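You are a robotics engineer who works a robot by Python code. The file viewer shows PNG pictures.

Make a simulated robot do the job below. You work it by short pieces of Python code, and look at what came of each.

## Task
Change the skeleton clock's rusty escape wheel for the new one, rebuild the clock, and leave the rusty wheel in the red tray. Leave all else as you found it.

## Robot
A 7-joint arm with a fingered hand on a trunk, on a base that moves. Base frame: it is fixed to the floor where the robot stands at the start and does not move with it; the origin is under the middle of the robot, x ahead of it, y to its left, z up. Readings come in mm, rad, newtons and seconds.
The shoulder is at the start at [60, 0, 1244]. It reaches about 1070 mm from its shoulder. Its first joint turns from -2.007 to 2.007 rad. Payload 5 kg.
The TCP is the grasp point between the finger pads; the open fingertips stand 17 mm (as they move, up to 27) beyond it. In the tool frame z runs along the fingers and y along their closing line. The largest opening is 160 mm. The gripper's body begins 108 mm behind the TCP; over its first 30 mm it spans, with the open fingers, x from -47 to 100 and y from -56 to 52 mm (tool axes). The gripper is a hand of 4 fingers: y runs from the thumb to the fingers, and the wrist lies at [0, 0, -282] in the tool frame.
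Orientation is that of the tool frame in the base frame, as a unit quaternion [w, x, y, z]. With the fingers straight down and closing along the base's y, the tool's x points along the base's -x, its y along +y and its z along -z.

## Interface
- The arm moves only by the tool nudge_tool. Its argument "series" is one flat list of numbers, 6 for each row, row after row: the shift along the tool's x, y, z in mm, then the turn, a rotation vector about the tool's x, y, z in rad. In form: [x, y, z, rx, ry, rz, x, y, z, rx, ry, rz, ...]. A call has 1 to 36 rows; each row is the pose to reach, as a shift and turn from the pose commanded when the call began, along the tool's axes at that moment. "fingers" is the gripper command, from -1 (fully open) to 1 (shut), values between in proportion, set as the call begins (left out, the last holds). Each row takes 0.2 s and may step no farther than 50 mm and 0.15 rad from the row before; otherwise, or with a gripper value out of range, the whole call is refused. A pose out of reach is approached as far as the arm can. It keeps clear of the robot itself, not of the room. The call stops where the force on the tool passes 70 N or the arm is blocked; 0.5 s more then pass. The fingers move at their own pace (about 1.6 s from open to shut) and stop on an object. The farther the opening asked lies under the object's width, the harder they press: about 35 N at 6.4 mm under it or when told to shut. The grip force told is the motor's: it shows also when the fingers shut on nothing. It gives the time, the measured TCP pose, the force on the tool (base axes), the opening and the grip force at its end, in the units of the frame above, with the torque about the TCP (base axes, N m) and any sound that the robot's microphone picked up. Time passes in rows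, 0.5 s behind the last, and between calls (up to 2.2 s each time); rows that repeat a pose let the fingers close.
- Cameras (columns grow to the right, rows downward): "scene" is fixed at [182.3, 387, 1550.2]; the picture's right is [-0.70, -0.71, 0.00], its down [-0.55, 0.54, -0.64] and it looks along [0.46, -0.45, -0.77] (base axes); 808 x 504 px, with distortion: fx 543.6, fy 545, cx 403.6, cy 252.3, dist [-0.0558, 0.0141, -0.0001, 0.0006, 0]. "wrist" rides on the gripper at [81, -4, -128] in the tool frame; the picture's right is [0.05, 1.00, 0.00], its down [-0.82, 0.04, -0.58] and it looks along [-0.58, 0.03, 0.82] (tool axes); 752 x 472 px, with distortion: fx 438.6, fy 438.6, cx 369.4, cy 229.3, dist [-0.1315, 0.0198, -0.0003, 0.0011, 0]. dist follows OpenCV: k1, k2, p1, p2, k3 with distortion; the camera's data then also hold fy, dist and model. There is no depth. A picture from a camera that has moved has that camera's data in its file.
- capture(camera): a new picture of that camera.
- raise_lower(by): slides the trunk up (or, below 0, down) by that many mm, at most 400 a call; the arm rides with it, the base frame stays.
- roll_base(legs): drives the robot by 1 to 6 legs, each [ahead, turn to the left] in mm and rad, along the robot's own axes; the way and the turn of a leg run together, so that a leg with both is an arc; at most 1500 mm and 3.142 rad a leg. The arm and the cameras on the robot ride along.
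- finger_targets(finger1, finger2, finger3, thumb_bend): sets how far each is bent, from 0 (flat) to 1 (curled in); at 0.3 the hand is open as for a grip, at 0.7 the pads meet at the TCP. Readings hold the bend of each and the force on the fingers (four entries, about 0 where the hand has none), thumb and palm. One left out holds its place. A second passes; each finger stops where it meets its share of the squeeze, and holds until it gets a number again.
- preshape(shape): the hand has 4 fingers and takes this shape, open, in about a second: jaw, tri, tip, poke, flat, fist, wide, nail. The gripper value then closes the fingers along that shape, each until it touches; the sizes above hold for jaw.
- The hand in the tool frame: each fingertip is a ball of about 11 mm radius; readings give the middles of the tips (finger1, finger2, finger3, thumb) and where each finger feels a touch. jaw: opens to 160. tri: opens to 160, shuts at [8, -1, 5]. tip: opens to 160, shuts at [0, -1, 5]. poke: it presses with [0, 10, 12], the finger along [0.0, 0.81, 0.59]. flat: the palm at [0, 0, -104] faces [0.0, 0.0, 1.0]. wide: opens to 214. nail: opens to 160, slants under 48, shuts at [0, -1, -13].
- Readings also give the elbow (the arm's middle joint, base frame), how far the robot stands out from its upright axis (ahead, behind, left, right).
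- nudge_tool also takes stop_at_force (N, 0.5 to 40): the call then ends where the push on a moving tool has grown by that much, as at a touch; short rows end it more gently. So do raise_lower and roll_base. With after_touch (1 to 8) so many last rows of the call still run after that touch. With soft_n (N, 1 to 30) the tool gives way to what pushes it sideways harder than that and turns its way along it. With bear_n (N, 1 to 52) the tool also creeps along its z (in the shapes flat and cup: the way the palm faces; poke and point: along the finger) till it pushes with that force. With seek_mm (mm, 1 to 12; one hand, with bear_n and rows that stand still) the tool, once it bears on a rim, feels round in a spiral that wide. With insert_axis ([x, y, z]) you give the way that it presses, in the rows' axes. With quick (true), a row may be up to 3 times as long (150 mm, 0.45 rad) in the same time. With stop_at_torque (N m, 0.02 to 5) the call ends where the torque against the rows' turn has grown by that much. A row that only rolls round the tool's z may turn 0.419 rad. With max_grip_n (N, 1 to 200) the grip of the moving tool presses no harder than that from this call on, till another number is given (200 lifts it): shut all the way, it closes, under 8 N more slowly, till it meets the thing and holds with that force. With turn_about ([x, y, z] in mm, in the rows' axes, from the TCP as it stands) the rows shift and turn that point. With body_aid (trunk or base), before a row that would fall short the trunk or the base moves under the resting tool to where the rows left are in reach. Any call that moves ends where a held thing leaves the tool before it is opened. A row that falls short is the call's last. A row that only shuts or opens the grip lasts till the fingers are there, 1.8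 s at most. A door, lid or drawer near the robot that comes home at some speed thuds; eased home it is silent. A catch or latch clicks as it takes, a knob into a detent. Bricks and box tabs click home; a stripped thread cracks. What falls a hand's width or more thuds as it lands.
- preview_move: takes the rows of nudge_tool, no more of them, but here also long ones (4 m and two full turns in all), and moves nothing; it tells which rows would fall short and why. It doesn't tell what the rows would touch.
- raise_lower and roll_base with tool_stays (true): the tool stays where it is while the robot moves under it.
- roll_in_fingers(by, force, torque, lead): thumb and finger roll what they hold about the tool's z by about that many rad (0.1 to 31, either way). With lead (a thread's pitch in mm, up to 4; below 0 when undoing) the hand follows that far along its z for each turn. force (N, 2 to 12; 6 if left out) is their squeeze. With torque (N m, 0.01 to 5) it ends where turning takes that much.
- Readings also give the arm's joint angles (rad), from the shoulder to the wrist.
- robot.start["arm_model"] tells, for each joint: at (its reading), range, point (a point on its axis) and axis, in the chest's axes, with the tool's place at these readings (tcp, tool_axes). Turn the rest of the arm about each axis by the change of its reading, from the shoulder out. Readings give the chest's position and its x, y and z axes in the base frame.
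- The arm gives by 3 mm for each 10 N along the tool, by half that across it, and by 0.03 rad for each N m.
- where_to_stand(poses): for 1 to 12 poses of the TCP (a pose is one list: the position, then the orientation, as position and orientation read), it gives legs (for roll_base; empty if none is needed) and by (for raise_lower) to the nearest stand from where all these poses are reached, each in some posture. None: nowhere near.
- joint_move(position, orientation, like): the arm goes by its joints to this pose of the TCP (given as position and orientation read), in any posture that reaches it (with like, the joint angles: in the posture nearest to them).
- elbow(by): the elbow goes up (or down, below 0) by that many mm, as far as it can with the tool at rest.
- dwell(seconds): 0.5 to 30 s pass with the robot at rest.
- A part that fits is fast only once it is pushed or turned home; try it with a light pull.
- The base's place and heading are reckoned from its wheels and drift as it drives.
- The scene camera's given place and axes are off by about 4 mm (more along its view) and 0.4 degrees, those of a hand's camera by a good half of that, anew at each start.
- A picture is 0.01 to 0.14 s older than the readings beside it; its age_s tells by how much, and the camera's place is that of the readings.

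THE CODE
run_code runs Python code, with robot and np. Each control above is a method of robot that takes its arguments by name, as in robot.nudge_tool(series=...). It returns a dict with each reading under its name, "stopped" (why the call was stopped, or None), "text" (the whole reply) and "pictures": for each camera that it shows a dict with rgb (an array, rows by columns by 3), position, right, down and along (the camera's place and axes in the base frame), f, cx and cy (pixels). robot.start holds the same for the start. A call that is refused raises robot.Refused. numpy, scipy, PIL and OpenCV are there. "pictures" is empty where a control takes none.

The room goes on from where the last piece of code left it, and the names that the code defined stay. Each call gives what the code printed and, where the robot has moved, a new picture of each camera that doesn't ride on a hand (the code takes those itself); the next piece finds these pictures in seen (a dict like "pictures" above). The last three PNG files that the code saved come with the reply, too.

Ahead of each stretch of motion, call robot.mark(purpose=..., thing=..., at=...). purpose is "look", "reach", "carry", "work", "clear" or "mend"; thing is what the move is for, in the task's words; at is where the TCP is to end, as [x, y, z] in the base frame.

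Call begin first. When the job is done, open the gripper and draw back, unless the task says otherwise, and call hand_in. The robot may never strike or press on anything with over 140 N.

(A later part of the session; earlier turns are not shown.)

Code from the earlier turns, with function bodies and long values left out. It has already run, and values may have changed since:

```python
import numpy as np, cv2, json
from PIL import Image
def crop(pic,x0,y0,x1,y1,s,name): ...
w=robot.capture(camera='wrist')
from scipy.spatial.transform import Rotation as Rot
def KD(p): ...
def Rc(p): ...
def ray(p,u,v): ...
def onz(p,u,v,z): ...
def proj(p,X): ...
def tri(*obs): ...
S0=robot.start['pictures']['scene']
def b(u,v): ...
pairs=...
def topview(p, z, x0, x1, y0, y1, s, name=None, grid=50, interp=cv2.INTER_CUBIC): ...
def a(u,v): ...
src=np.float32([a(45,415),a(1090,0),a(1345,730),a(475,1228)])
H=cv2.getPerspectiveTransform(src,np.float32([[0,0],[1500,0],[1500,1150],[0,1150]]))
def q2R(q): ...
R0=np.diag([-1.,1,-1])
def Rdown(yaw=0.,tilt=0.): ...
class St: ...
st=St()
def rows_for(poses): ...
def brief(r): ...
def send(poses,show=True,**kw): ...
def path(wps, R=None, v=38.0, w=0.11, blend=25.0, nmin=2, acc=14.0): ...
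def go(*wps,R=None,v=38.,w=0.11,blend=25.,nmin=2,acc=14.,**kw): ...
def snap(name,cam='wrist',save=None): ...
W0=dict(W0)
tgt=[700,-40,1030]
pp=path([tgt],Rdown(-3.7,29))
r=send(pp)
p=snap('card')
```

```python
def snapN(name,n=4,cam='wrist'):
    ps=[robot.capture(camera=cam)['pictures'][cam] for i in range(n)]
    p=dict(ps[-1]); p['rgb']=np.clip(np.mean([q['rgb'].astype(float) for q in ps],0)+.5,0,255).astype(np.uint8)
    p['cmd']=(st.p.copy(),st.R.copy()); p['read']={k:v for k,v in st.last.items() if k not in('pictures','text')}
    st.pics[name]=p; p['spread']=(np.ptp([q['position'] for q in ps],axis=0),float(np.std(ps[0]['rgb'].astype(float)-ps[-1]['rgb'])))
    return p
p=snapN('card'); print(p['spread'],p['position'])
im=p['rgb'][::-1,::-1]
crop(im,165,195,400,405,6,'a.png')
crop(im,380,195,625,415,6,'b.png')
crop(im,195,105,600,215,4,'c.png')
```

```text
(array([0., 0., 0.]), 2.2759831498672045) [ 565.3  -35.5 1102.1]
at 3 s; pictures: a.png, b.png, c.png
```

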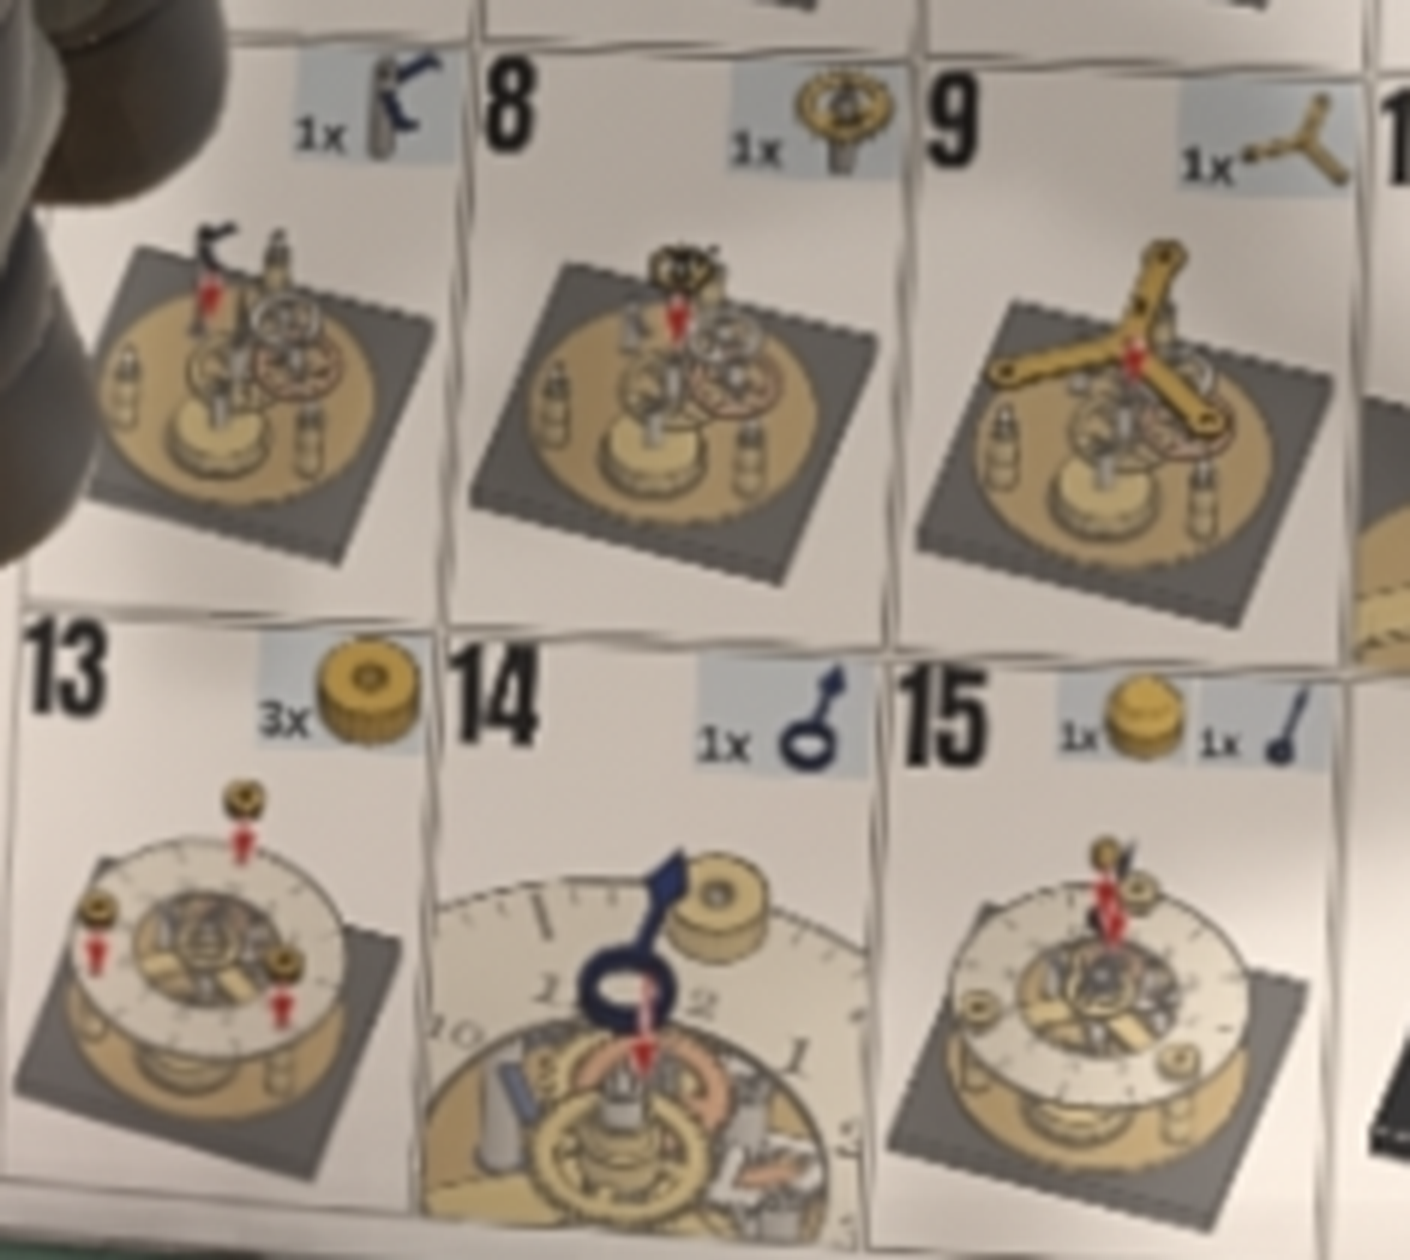

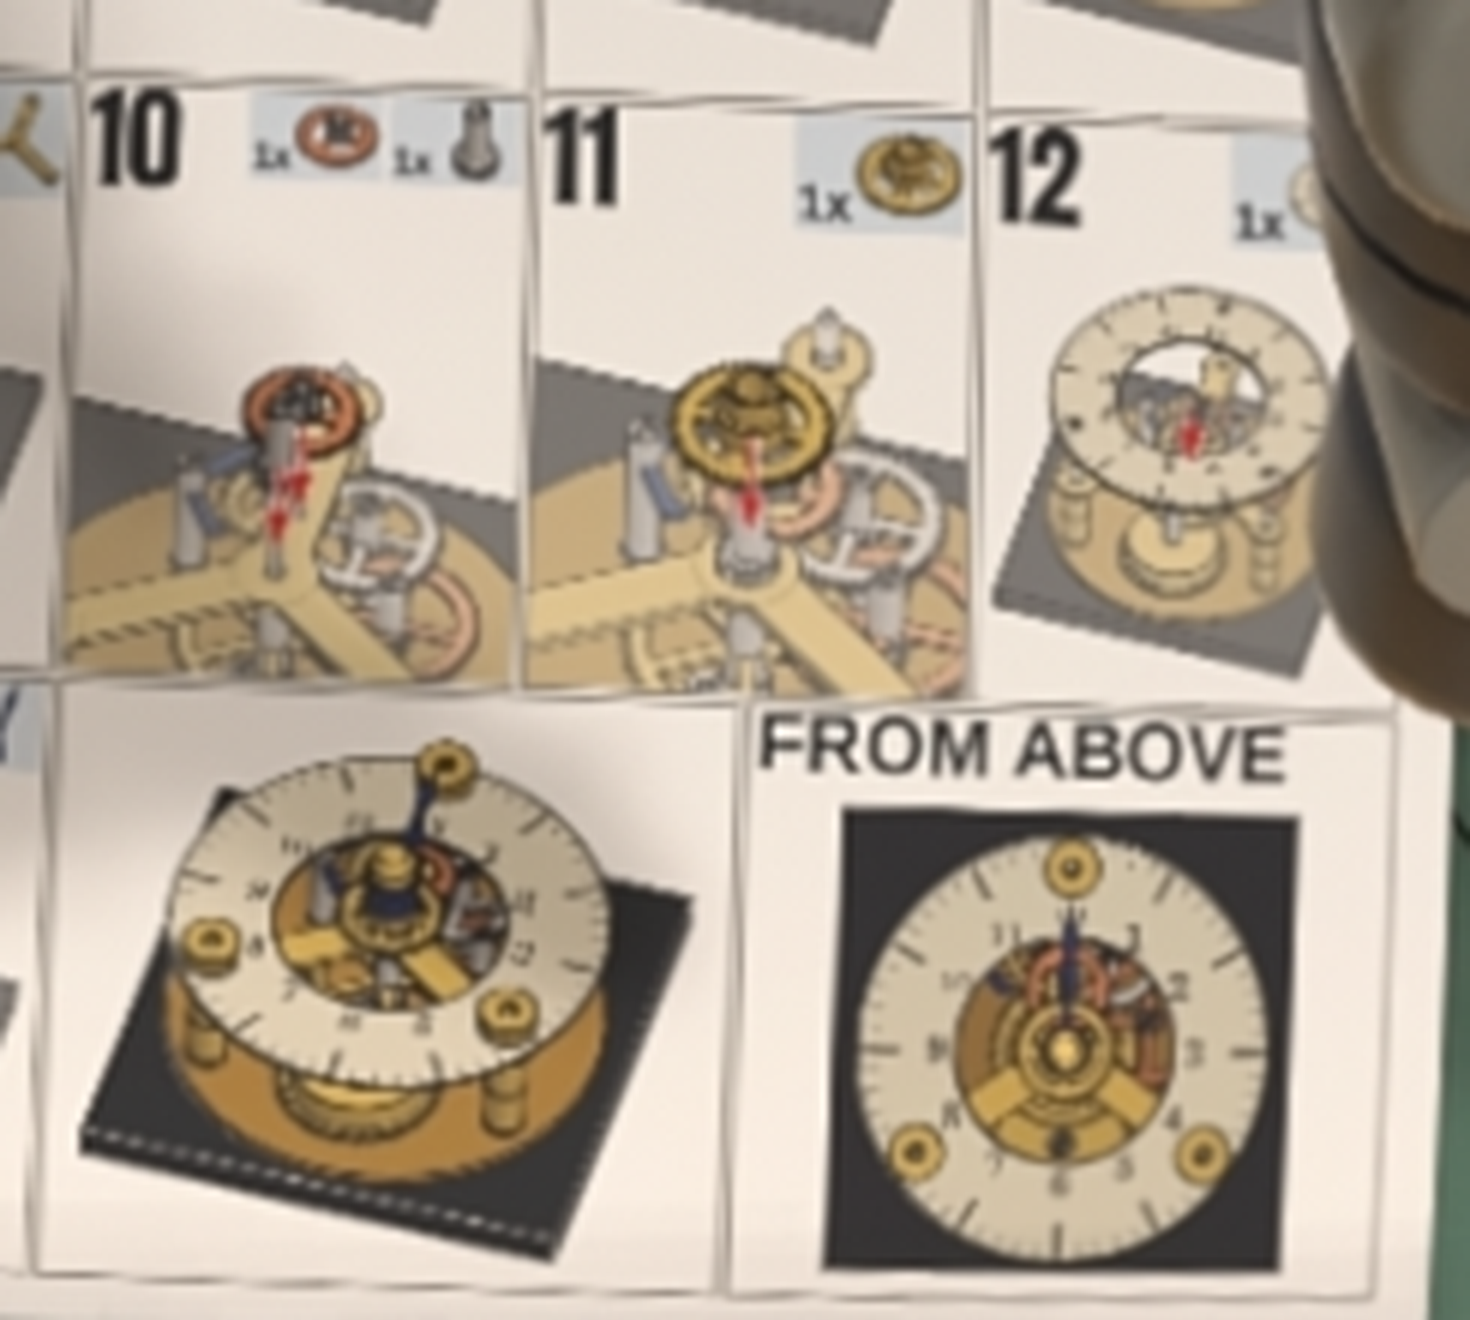

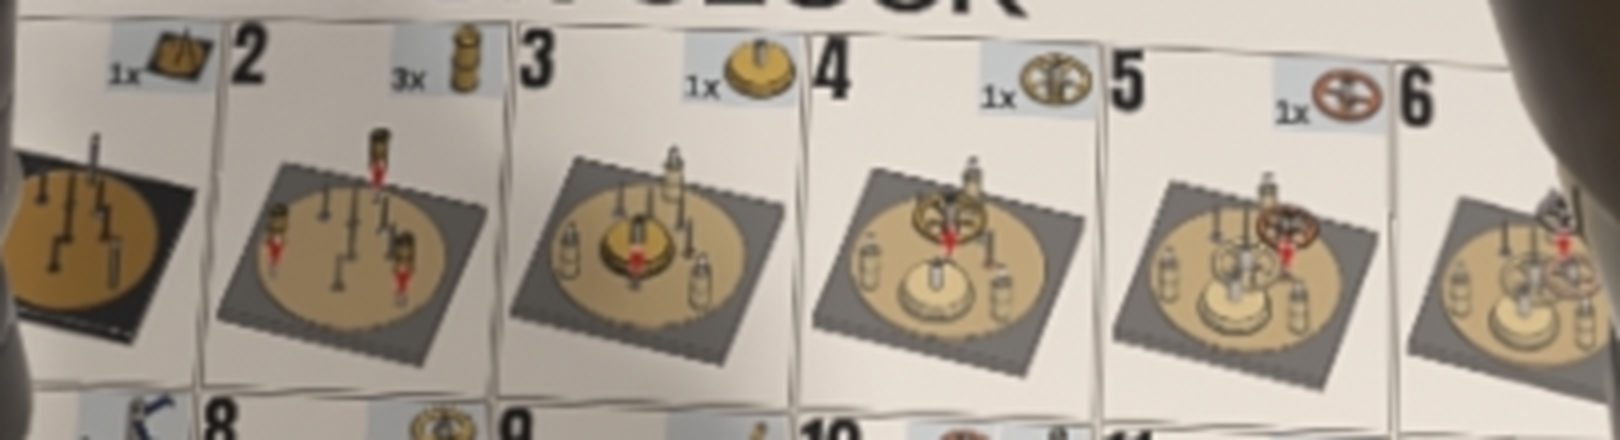

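```python
RY=Rdown(-3.7)
robot.mark(purpose='reach',thing="the clock's centre cap",at=[535,-35,885])
r=go([545,-35,965],R=RY)
p=snapN('c1')
def show(p,name='a.png',box=None,s=2):
    im=p['rgb']
    if box is None: box=(0,0,im.shape[1],im.shape[0])
    x0,y0,x1,y1=box
    I=np.array(Image.fromarray(im).crop(box).resize((int((x1-x0)*s),int((y1-y0)*s)),Image.LANCZOS))
    step=10 if (x1-x0)<=160 else (20 if (x1-x0)<=400 else 50)
    for u in range(int(np.ceil(x0/step)*step),x1,step):
        c=int((u+.5-x0)*s); I[:8,c:c+1]=(255,0,0); I[-8:,c:c+1]=(255,0,0); cv2.putText(I,str(u),(c-12,20),0,0.4,(255,0,255),1)
    for v in range(int(np.ceil(y0/step)*step),y1,step):
        c=int((v+.5-y0)*s); I[c:c+1,:8]=(255,0,0); I[c:c+1,-8:]=(255,0,0); cv2.putText(I,str(v),(10,c+4),0,0.4,(255,0,255),1)
    if name: Image.fromarray(I).save(name)
    return I
show(p)
print(p['position'],p['right'],p['down'],p['along'])
```

```text
t 4.9 stop None | pos [543.5, -34.1, 965.6] cmd [545. -35. 965.] d [-1.5  0.9  0.6] drot [-4. -2.  3.] | F [0.0, -0.2, 0.5] T [-0.02, 0.01, -0.03] gap 159.9 gf 0.0 ff [0.0, 0.1, 0.0, 0.0, 0.0, 0.0]
    joints allow a turn about the tool's z of: [6.283, -1.92]
[ 462.9  -30.9 1092.9] [ 0.01  1.   -0.  ] [ 0.81 -0.01  0.58] [ 0.58 -0.01 -0.81]
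at 5 s; pictures: scene, a.png
```

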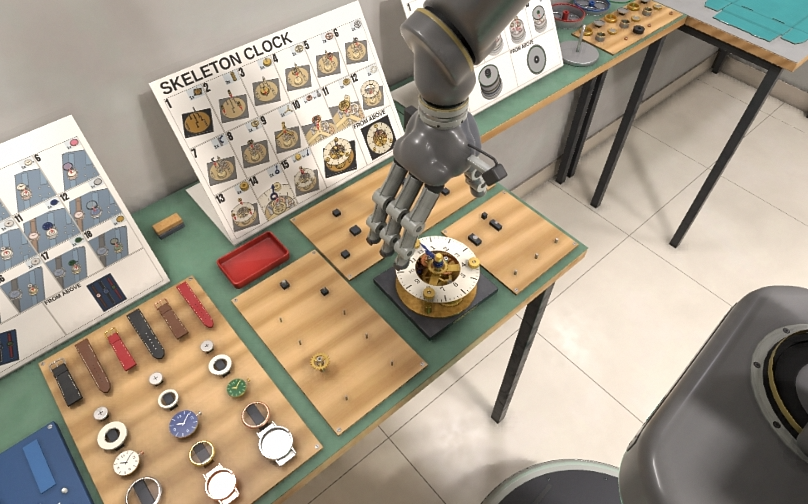

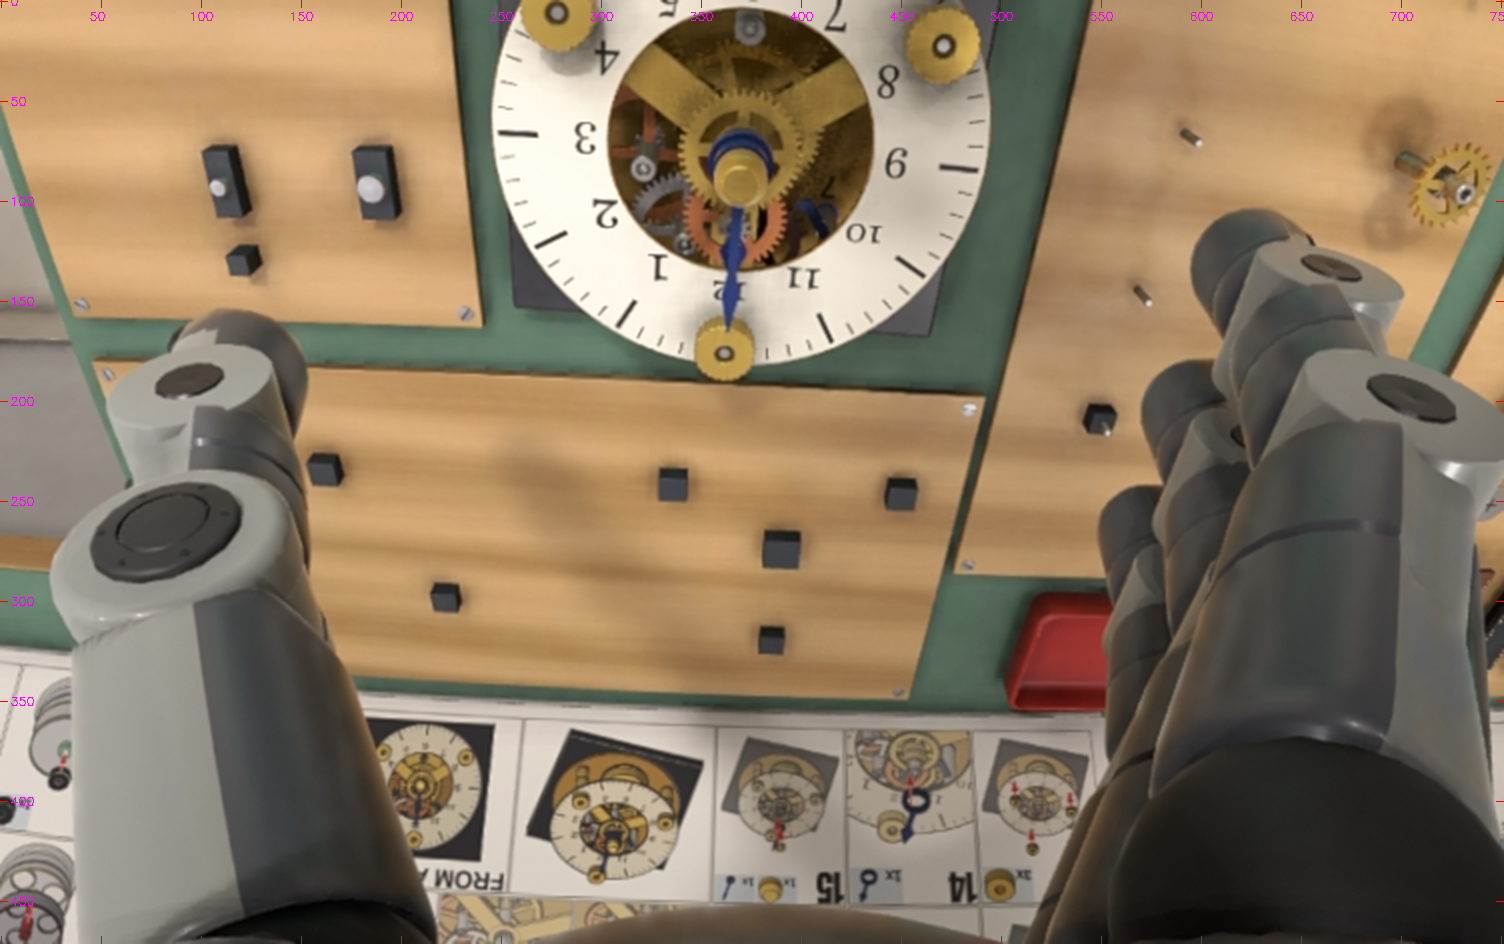

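```python
C1=st.pics['c1']
show(C1,'a.png',(290,0,450,200),7)
def c(u,v): return (380+u/10-.5,220+v/10-.5)
for k,(s,ww) in {'nut12':(c(348,220),(362,176.5)),'nut4':(c(938,416),(278,6.5)),'nut8':(c(490,720),(471,22.5)),'cap':(c(590,355),(370,92)),'hourpin':(c(953,172),(185,94)),
 'bkscrew':(b(1087,215),(54,187)),'BR':(b(1137,251),(40,152)),'BL':(b(900,407),(232,156.5)),'bkFL':(b(519,585),(484,204.5)),'bkBL':(b(294,358),(449,346)),'lBR':(b(376,489),(483.5,282))}.items(): print(k,tri((S0,*s),(C1,*ww)))
print(tri((W0,345,263),(C1,40,152)),tri((W0,524,279),(C1,232,156.5)),tri((W0,342,291),(C1,54,187)),tri((W0,519.5,236),(C1,185,94)))
S1=snapN('s1',6,'scene'); show(S1,'b.png',(385,225,495,330),11)
```

```text
nut12 (array([585.86, -37.28, 871.3 ]), [1.94, 1.94])
nut4 (array([491.77, -74.74, 872.76]), [0.16, 0.16])
nut8 (array([501.59,  17.17, 869.15]), [1.17, 1.17])
cap (array([528.49, -31.92, 892.18]), [0.83, 0.83])
hourpin (array([ 545.95, -148.25,  829.22]), [0.14, 0.14])
bkscrew (array([ 563.75, -196.75,  912.07]), [1.99, 1.99])
BR (array([ 586.49, -280.83,  817.99]), [1.94, 1.94])
BL (array([ 600.44, -131.87,  811.54]), [1.85, 1.85])
bkFL (array([649.07,  56.06, 803.91]), [2.77, 2.77])
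bkBL (array([825.26,  44.73, 800.95]), [4.5, 4.5])
lBR (array([733.57,  67.25, 803.25]), [4.01, 4.01])
(array([ 594.37, -294.55,  799.99]), [0.14, 0.14]) (array([ 604.64, -136.53,  800.05]), [0.63, 0.63]) (array([ 627.2 , -296.56,  799.2 ]), [0.45, 0.45]) (array([ 552.18, -157.18,  809.5 ]), [0.14, 0.14])
at 5 s; pictures: a.png, b.png
```

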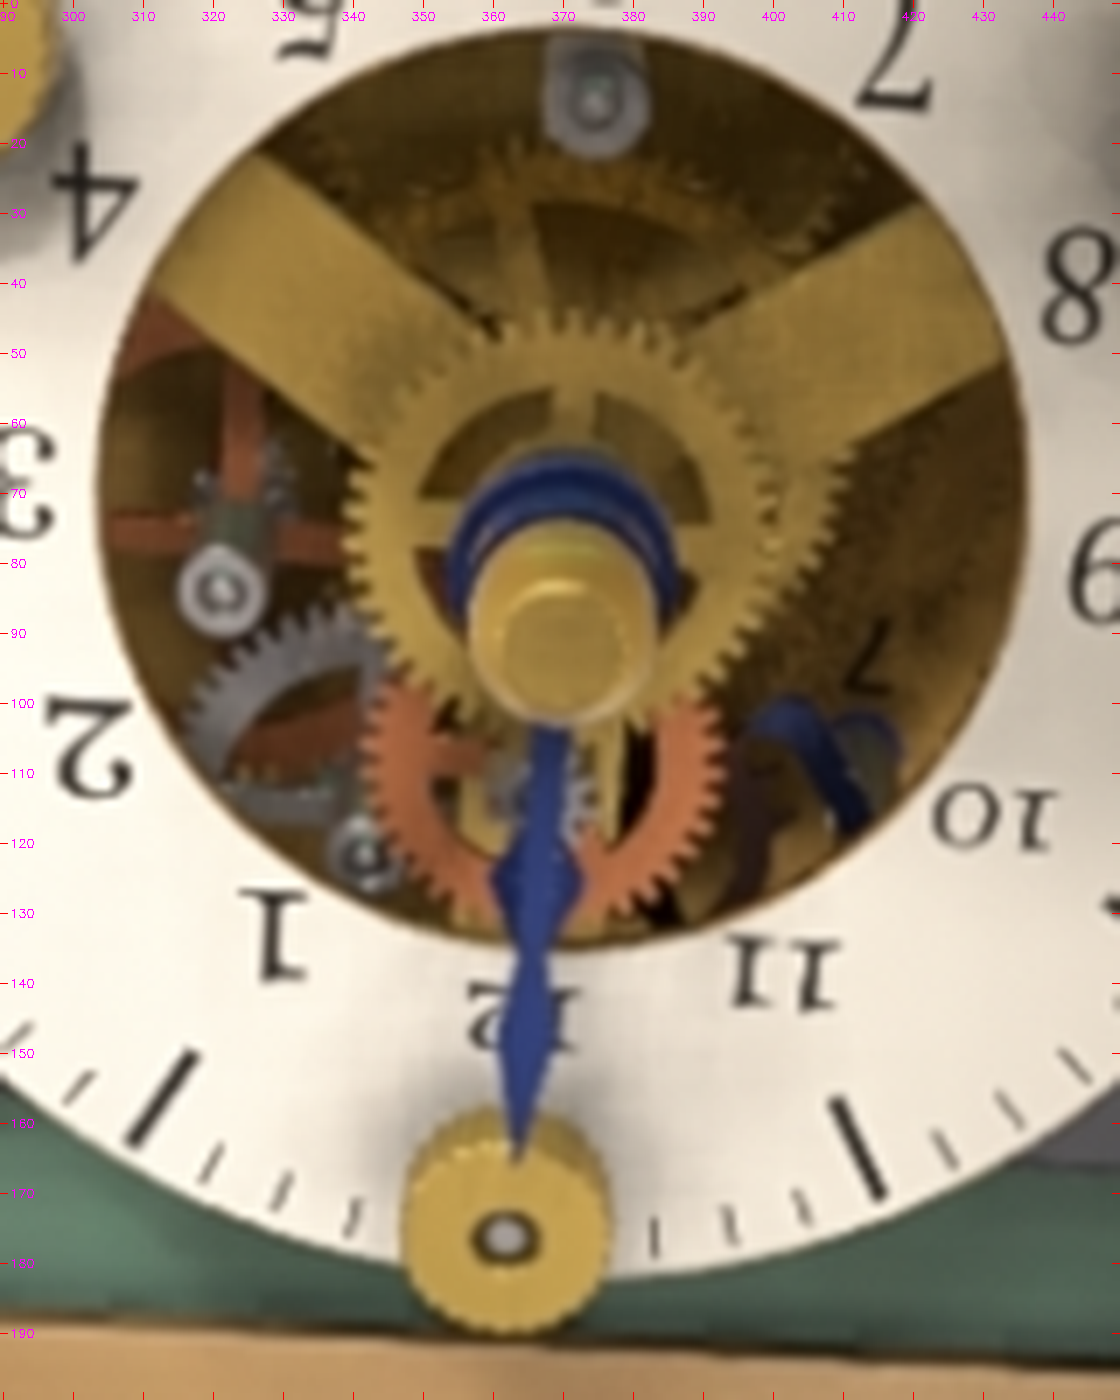

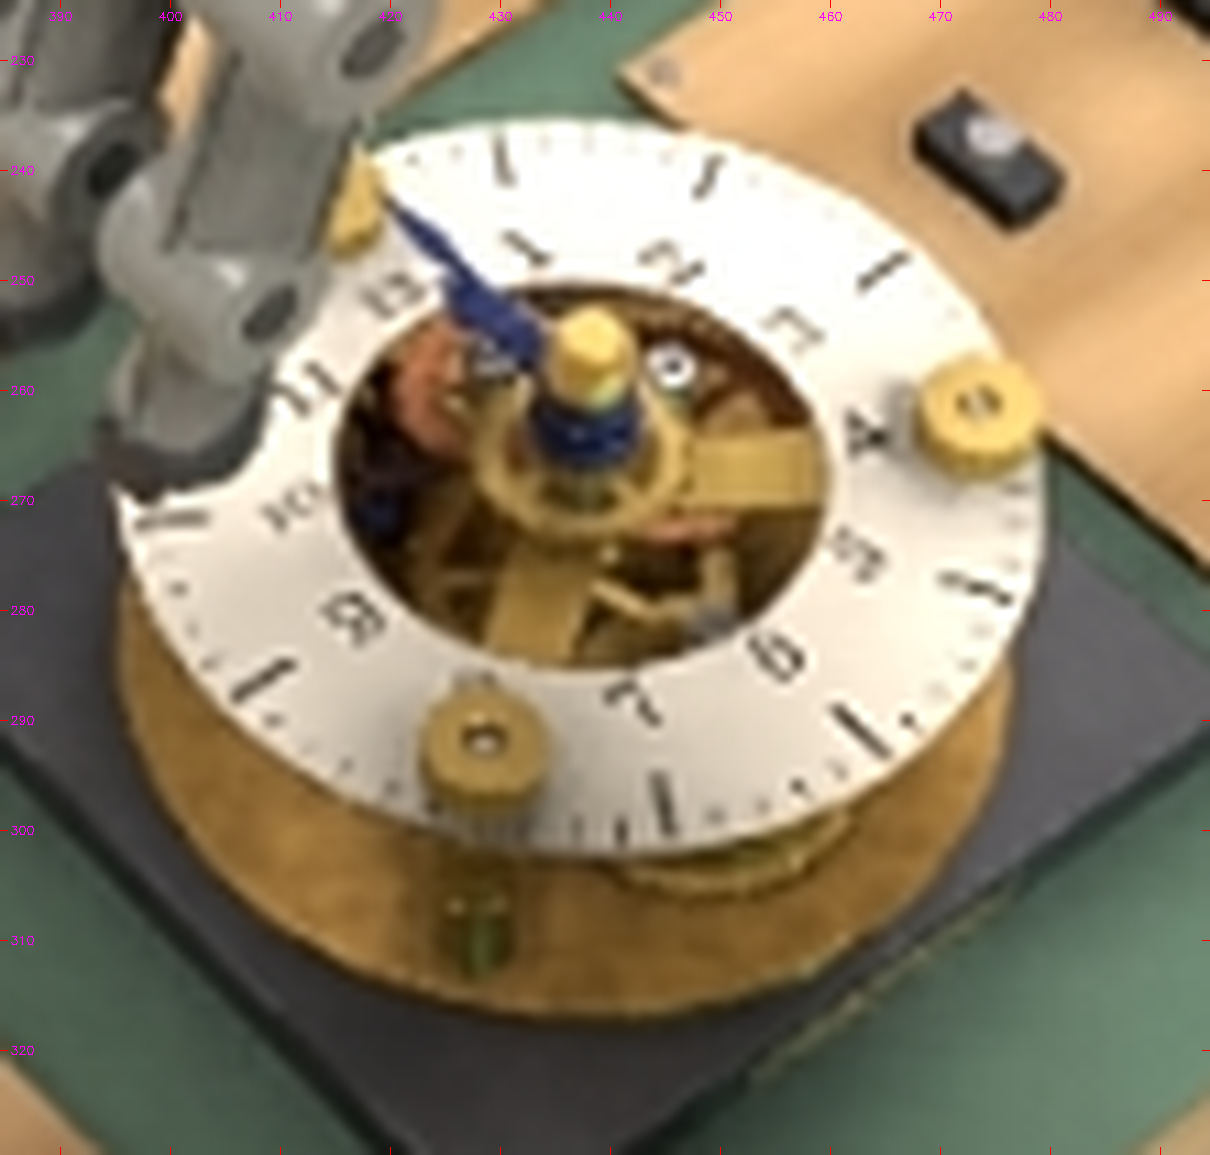

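```python
def fv(gap): return float(np.clip(1-2*gap/160.,-1,1))
r=robot.preshape(shape='nail'); st.last=r; brief(r); print(r['fingertips'],r['bend'])
r=go([528,-32,918],fingers=fv(26),nmin=7); print(r['fingertips'],r['bend'])
p=snapN('c2'); show(p)
S=snapN('s2',4,'scene'); show(S,'b.png',(370,170,520,320),7)
```

```text
t 5.8 stop None | pos [543.8, -34.5, 965.7] cmd [545. -35. 965.] d [-1.2  0.5  0.7] drot [-4.  0.  3.] | F [0.6, 0.0, -0.9] T [-0.01, -0.02, -0.03] gap 159.9 gf 0.1 ff [0.1, 0.1, 0.1, 0.0, 0.0, 0.0]
[[29.6, 122.4, -12.8], [0.0, 90.3, 7.1], [-30.3, 122.4, -13.8], [-0.2, -93.7, 4.8]] [0.02, 0.3, 0.02, 0.26]
t 7.7 stop None | pos [526.7, -33.5, 919.6] cmd [528. -32. 918.] d [-1.3 -1.5  1.6] drot [-4.  0.  3.] | F [0.1, -0.8, -0.9] T [0.04, -0.04, 0.02] gap 52.6 gf 0.0 ff [0.0, 0.0, 0.0, 0.0, 0.0, 0.0]
    joints allow a turn about the tool's z of: [6.109, -1.92]
[[30.1, 125.2, -15.1], [0.1, 27.7, -11.2], [-29.5, 124.9, -14.6], [-0.3, -48.9, 3.3]] [0.01, 0.66, 0.01, 0.51]
at 8 s; pictures: scene, a.png, b.png
```

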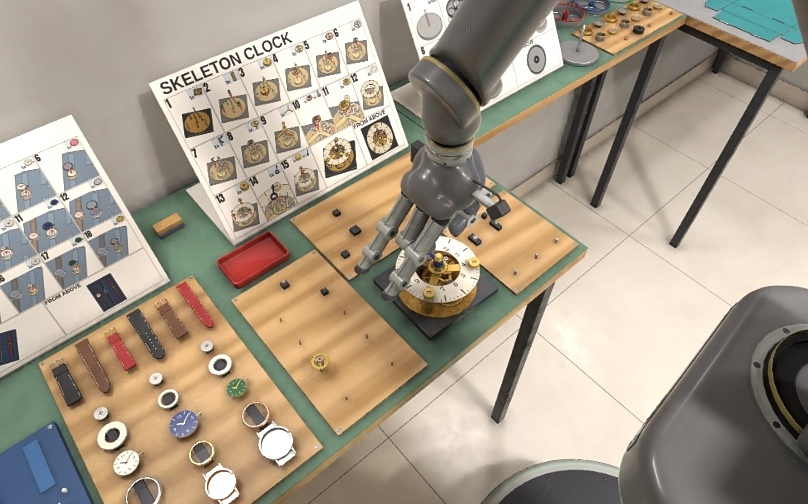

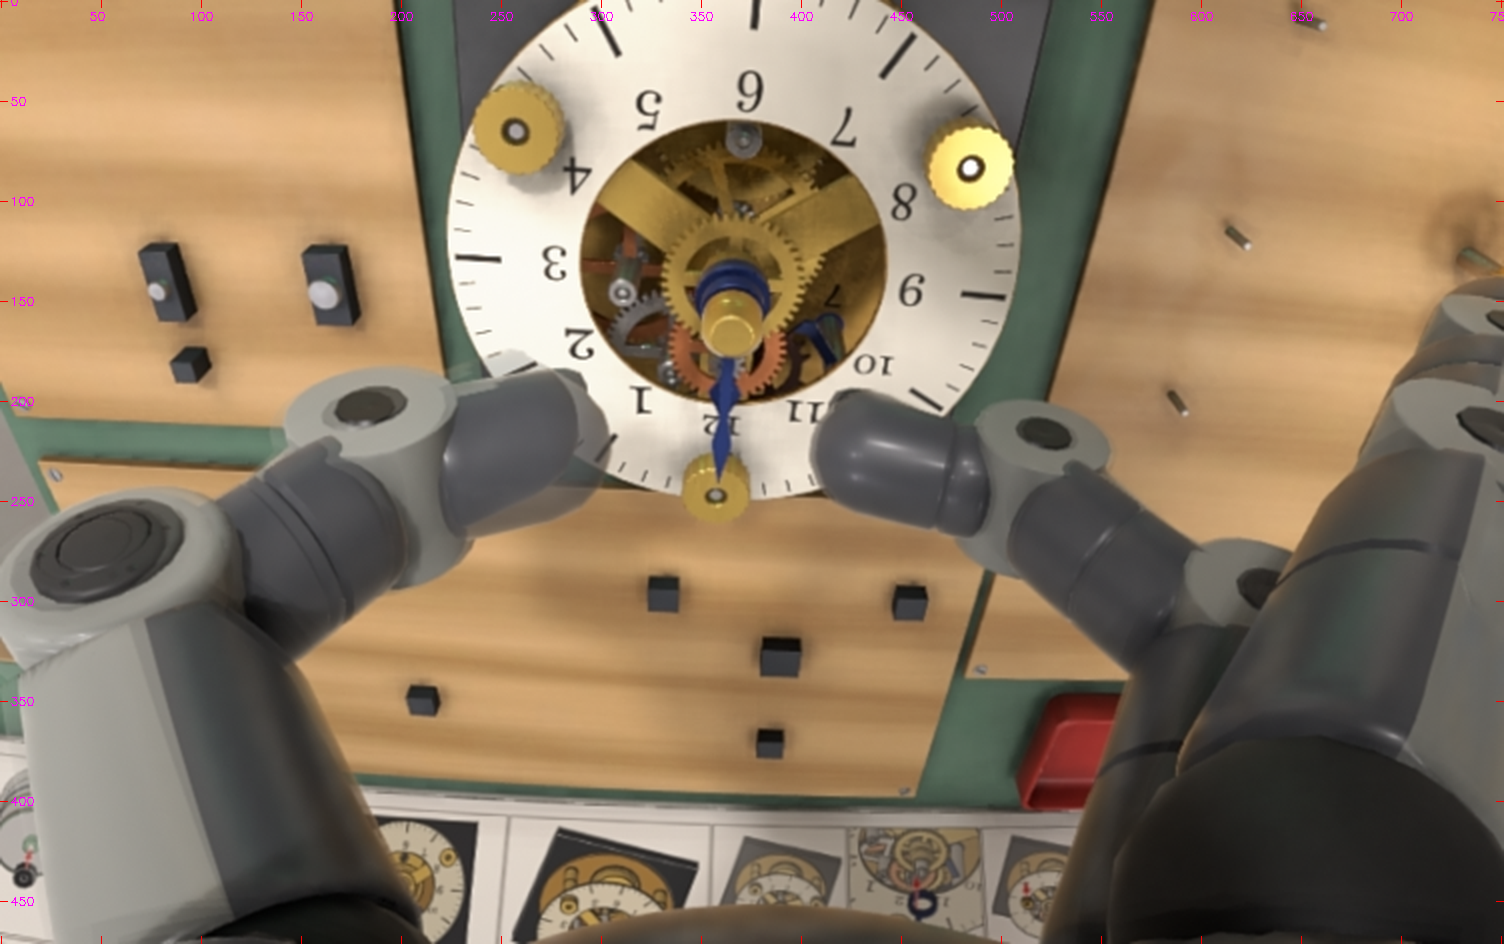

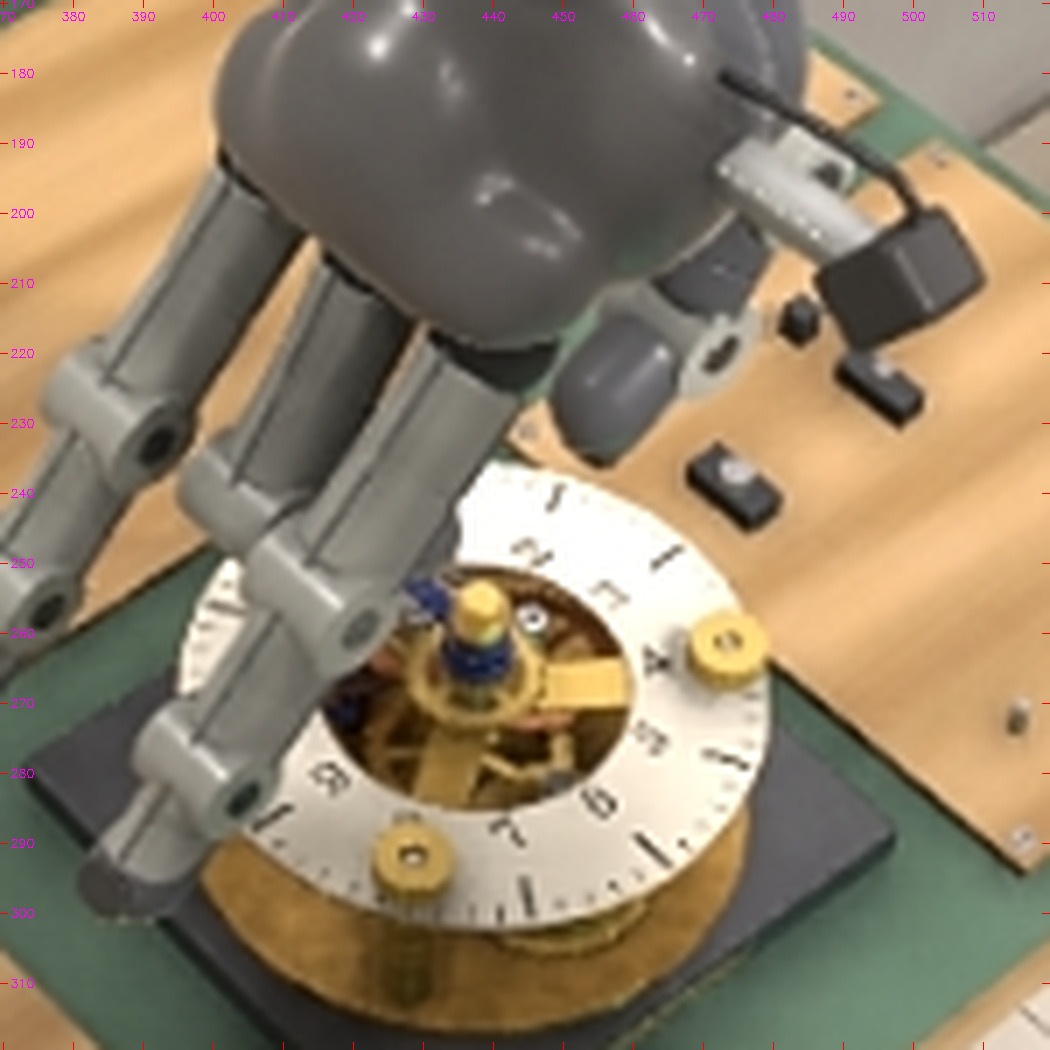

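```python
r=robot.capture(camera='wrist'); print({k:v for k,v in r.items() if k!='pictures'})
p=snapN('c2b'); 
for n in ['c2','c2b']: print(st.pics[n]['position'],np.round(Rot.from_matrix(Rc(st.pics[n])).as_rotvec(),4).tolist())
show(p,'a.png',(200,40,540,330),4)
show(p,'b.png',(300,100,440,260),8)
```

```text
{'stopped': None, 'text': 'taken', 'taken': ''}
[ 446.2  -30.3 1045.4] [1.876, 1.8538, 0.586]
[ 446.2  -30.3 1045.4] [1.876, 1.8538, 0.586]
at 8 s; pictures: a.png, b.png
```

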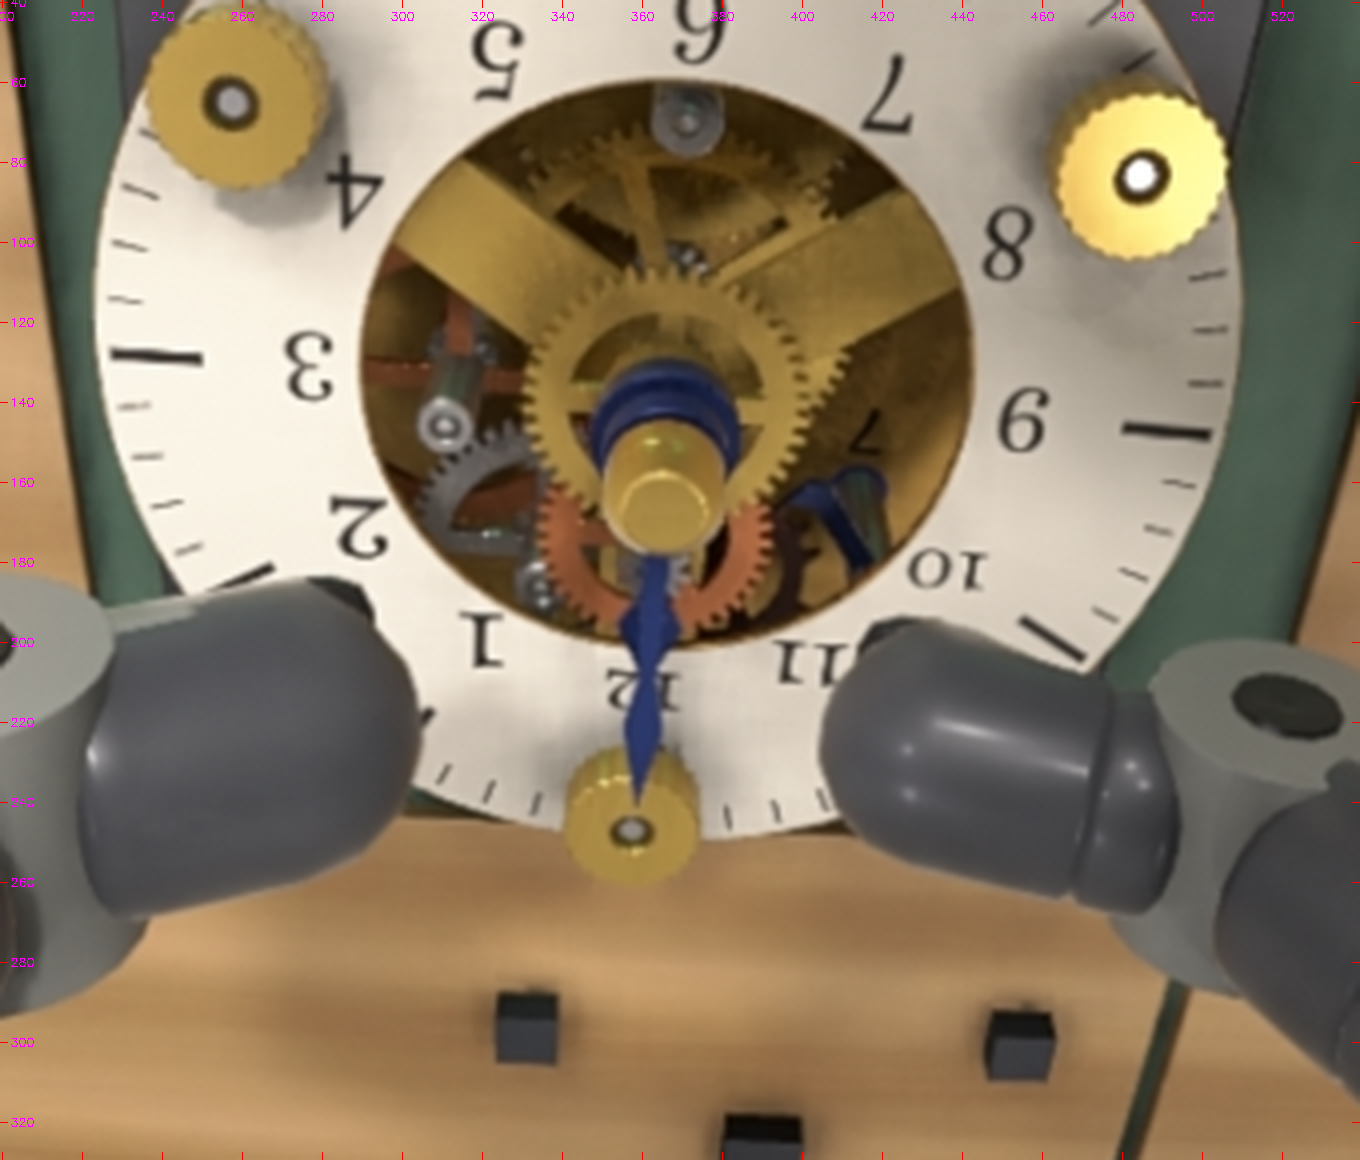

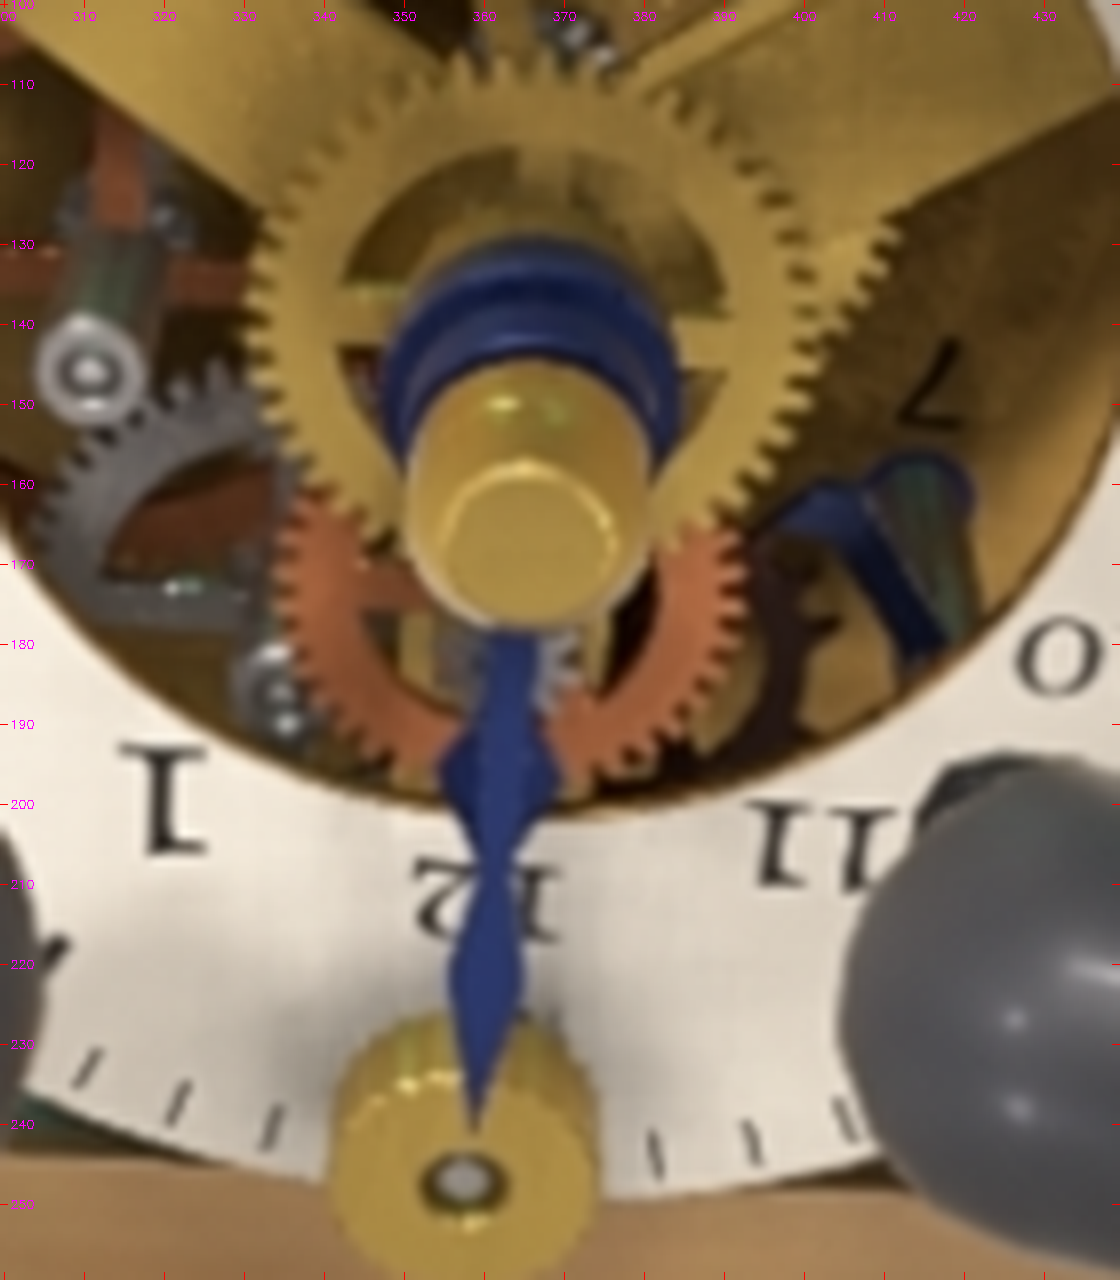

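```python
from scipy.optimize import least_squares
from scipy.ndimage import map_coordinates, gaussian_filter
for n in ['w0','card','c1','c2b']:
    p=st.pics[n]; rd=p['read']; R=q2R(rd['orientation'])
    print(n,R.T@(p['position']-np.array(rd['position'])),np.round(Rot.from_matrix(R.T@Rc(p)).as_rotvec(),4).tolist(), '| vs cmd',p['cmd'][1].T@(p['position']-p['cmd'][0]),np.round(Rot.from_matrix(p['cmd'][1].T@Rc(p)).as_rotvec(),4).tolist())
def und(p,uv):
    K,D=KD(p); n=cv2.undistortPointsIter(np.array(uv,float).reshape(-1,1,2),K,D,None,None,(3,50,1e-10))[:,0]
    return np.c_[n,np.ones(len(n))]
def onzs(p,uv,z):
    d=und(p,uv)@Rc(p).T; o=np.array(p['position']); return o+d*((z-o[2])/d[:,2])[:,None]
def edges(p,P,N,rng=3.,sign=0,ch=None,minc=4,sm=0.6):
    # P: 3D points, N: 3D outward normals; strongest edge along the projected normal
    im=p['rgb'].astype(float)
    uv=np.atleast_2d(proj(p,P)); T=np.cross([0,0,1.],N); t=np.atleast_2d(proj(p,P+0.1*T))-uv; n0=np.atleast_2d(proj(p,P+0.1*N))-uv
    n=np.c_[t[:,1],-t[:,0]]; n/=np.linalg.norm(n,axis=1)[:,None]; n*=np.sign((n*n0).sum(1))[:,None]
    s=np.arange(-rng-1,rng+1.01,0.25); U=uv[:,None,:]+s[None,:,None]*n[:,None,:]
    pr=np.stack([map_coordinates(gaussian_filter(im[...,k],sm),[U[...,1],U[...,0]],order=3,mode='nearest') for k in range(3)],-1)
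    g=(pr[:,8:]-pr[:,:-8]) if False else (pr[:,4:]-pr[:,:-4]); ss=s[2:-2]
    if ch is None: G=np.linalg.norm(g,axis=-1)/1.732 if sign==0 else sign*g.mean(-1)
    else: G=(g@np.array(ch,float)); G=np.abs(G) if sign==0 else sign*G
    k=G.argmax(1); out=[]
    for i,j in enumerate(k):
        if 0<j<len(ss)-1 and G[i,j]>minc and 2<uv[i,0]<im.shape[1]-3 and 2<uv[i,1]<im.shape[0]-3:
            a_,b_,c_=G[i,j-1:j+2]; out.append(uv[i]+n[i]*(ss[j]+0.25*0.5*(a_-c_)/(a_-2*b_+c_-1e-9)))
    return np.array(out).reshape(-1,2)
def circ(c,r,a0=0,a1=360,n=72):
    a=np.radians(np.linspace(a0,a1,n,endpoint=(a1-a0)%360!=0)); N=np.c_[np.cos(a),np.sin(a),0*a]; return np.array(c,float)+r*N,N
def fitcirc(p,c,r,arcs=((0,360),),rng=3.,fixr=False,it=3,n=72,**kw):
    c=np.array(c,float)
    for k in range(it):
        E=np.vstack([edges(p,*circ(c,r,a0,a1,max(6,int(n*(a1-a0)/360))),rng=rng if k==0 else max(1.5,rng/(k+1)),**kw) for a0,a1 in arcs])
        X=onzs(p,E,c[2])
        f=lambda q:np.linalg.norm(X[:,:2]-q[:2],axis=1)-(r if fixr else q[2])
        s=least_squares(f,[c[0],c[1]]+([] if fixr else [r]),loss='cauchy',f_scale=0.12)
        c[:2]=s.x[:2]; r=r if fixr else s.x[2]
    res=f(s.x); ok=np.abs(res)<0.35
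    return c,r,E[ok],(int(ok.sum()),len(ok),round(float(res[ok].std()),3))
for n in ['c1','c2b','s0']:
    p=st.pics[n]
    c0=onz(p,*{'c1':(370,72),'c2b':(366,133),'s0':(437.3,267.3)}[n],861); 
    ci,ri,E,q=fitcirc(p,c0,35.5,rng=5,sign=1,n=144); co,ro,E2,q2=fitcirc(p,ci,66,rng=5,sign=-1,n=144)
    print(n,ci,ri,q,co,ro,q2)
```

```text
w0 [  82.54   -4.2  -127.97] [-0.4906, -0.4653, 1.4675] | vs cmd [  81.7   -4.  -128.2] [-0.4921, -0.4669, 1.4671]
card [  81.21   -4.35 -128.65] [-0.4928, -0.4647, 1.4674] | vs cmd [  82.86   -4.2  -128.37] [-0.4883, -0.4648, 1.4654]
c1 [  80.37   -2.3  -127.46] [-0.4923, -0.4678, 1.4682] | vs cmd [  82.19   -1.21 -127.9 ] [-0.4913, -0.4715, 1.4641]
c2b [  80.53   -2.3  -125.8 ] [-0.4912, -0.47, 1.4693] | vs cmd [  81.74   -3.58 -127.4 ] [-0.4886, -0.4721, 1.4656]
c1 [527.87 -32.34 861.  ] 35.05811946448013 (143, 143, 0.082) [527.84 -32.36 861.  ] 65.47073683497602 (92, 95, 0.078)
c2b [526.09 -33.86 861.  ] 34.62630786589299 (139, 141, 0.089) [526.11 -33.88 861.  ] 64.56244733640104 (87, 91, 0.092)
s0 [529.8  -31.61 861.  ] 36.19174714932532 (104, 140, 0.172) [529.92 -31.75 861.  ] 67.90077346100118 (98, 143, 0.172)
at 8 s; pictures: none, as the robot has not moved
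```

```python
# landmarks: screws on the boards (z~800)
S1=st.pics['s1']
LM0={'sRFR':(420.9,-283.8),'sRFL':(432.5,-127.1),'sRBR':(594,-294.5),'sRBL':(605,-137),'sBFR':(627,-297),'sBFL':(651,55),'sBBL':(827,43),'sBBR':(804,-311),'sLBR':(737,66),'sLBL':(748,224),'sLFR':(448,87),'sLFL':(457,245)}
tiles=[]; names=['w0','card','c1','c2b','s0']
for n in names:
    p=st.pics[n]; row=[]
    for k,(x,y) in LM0.items():
        im=topview(p,801,x-12,x+12,y-12,y+12,5,grid=0)[:120,:120].copy(); cv2.putText(im,n+' '+k,(2,12),0,0.4,(255,0,0),1); row.append(im)
    tiles.append(np.hstack(row))
Image.fromarray(np.vstack(tiles)).save('a.png')
```

```text
at 8 s; pictures: a.png
```

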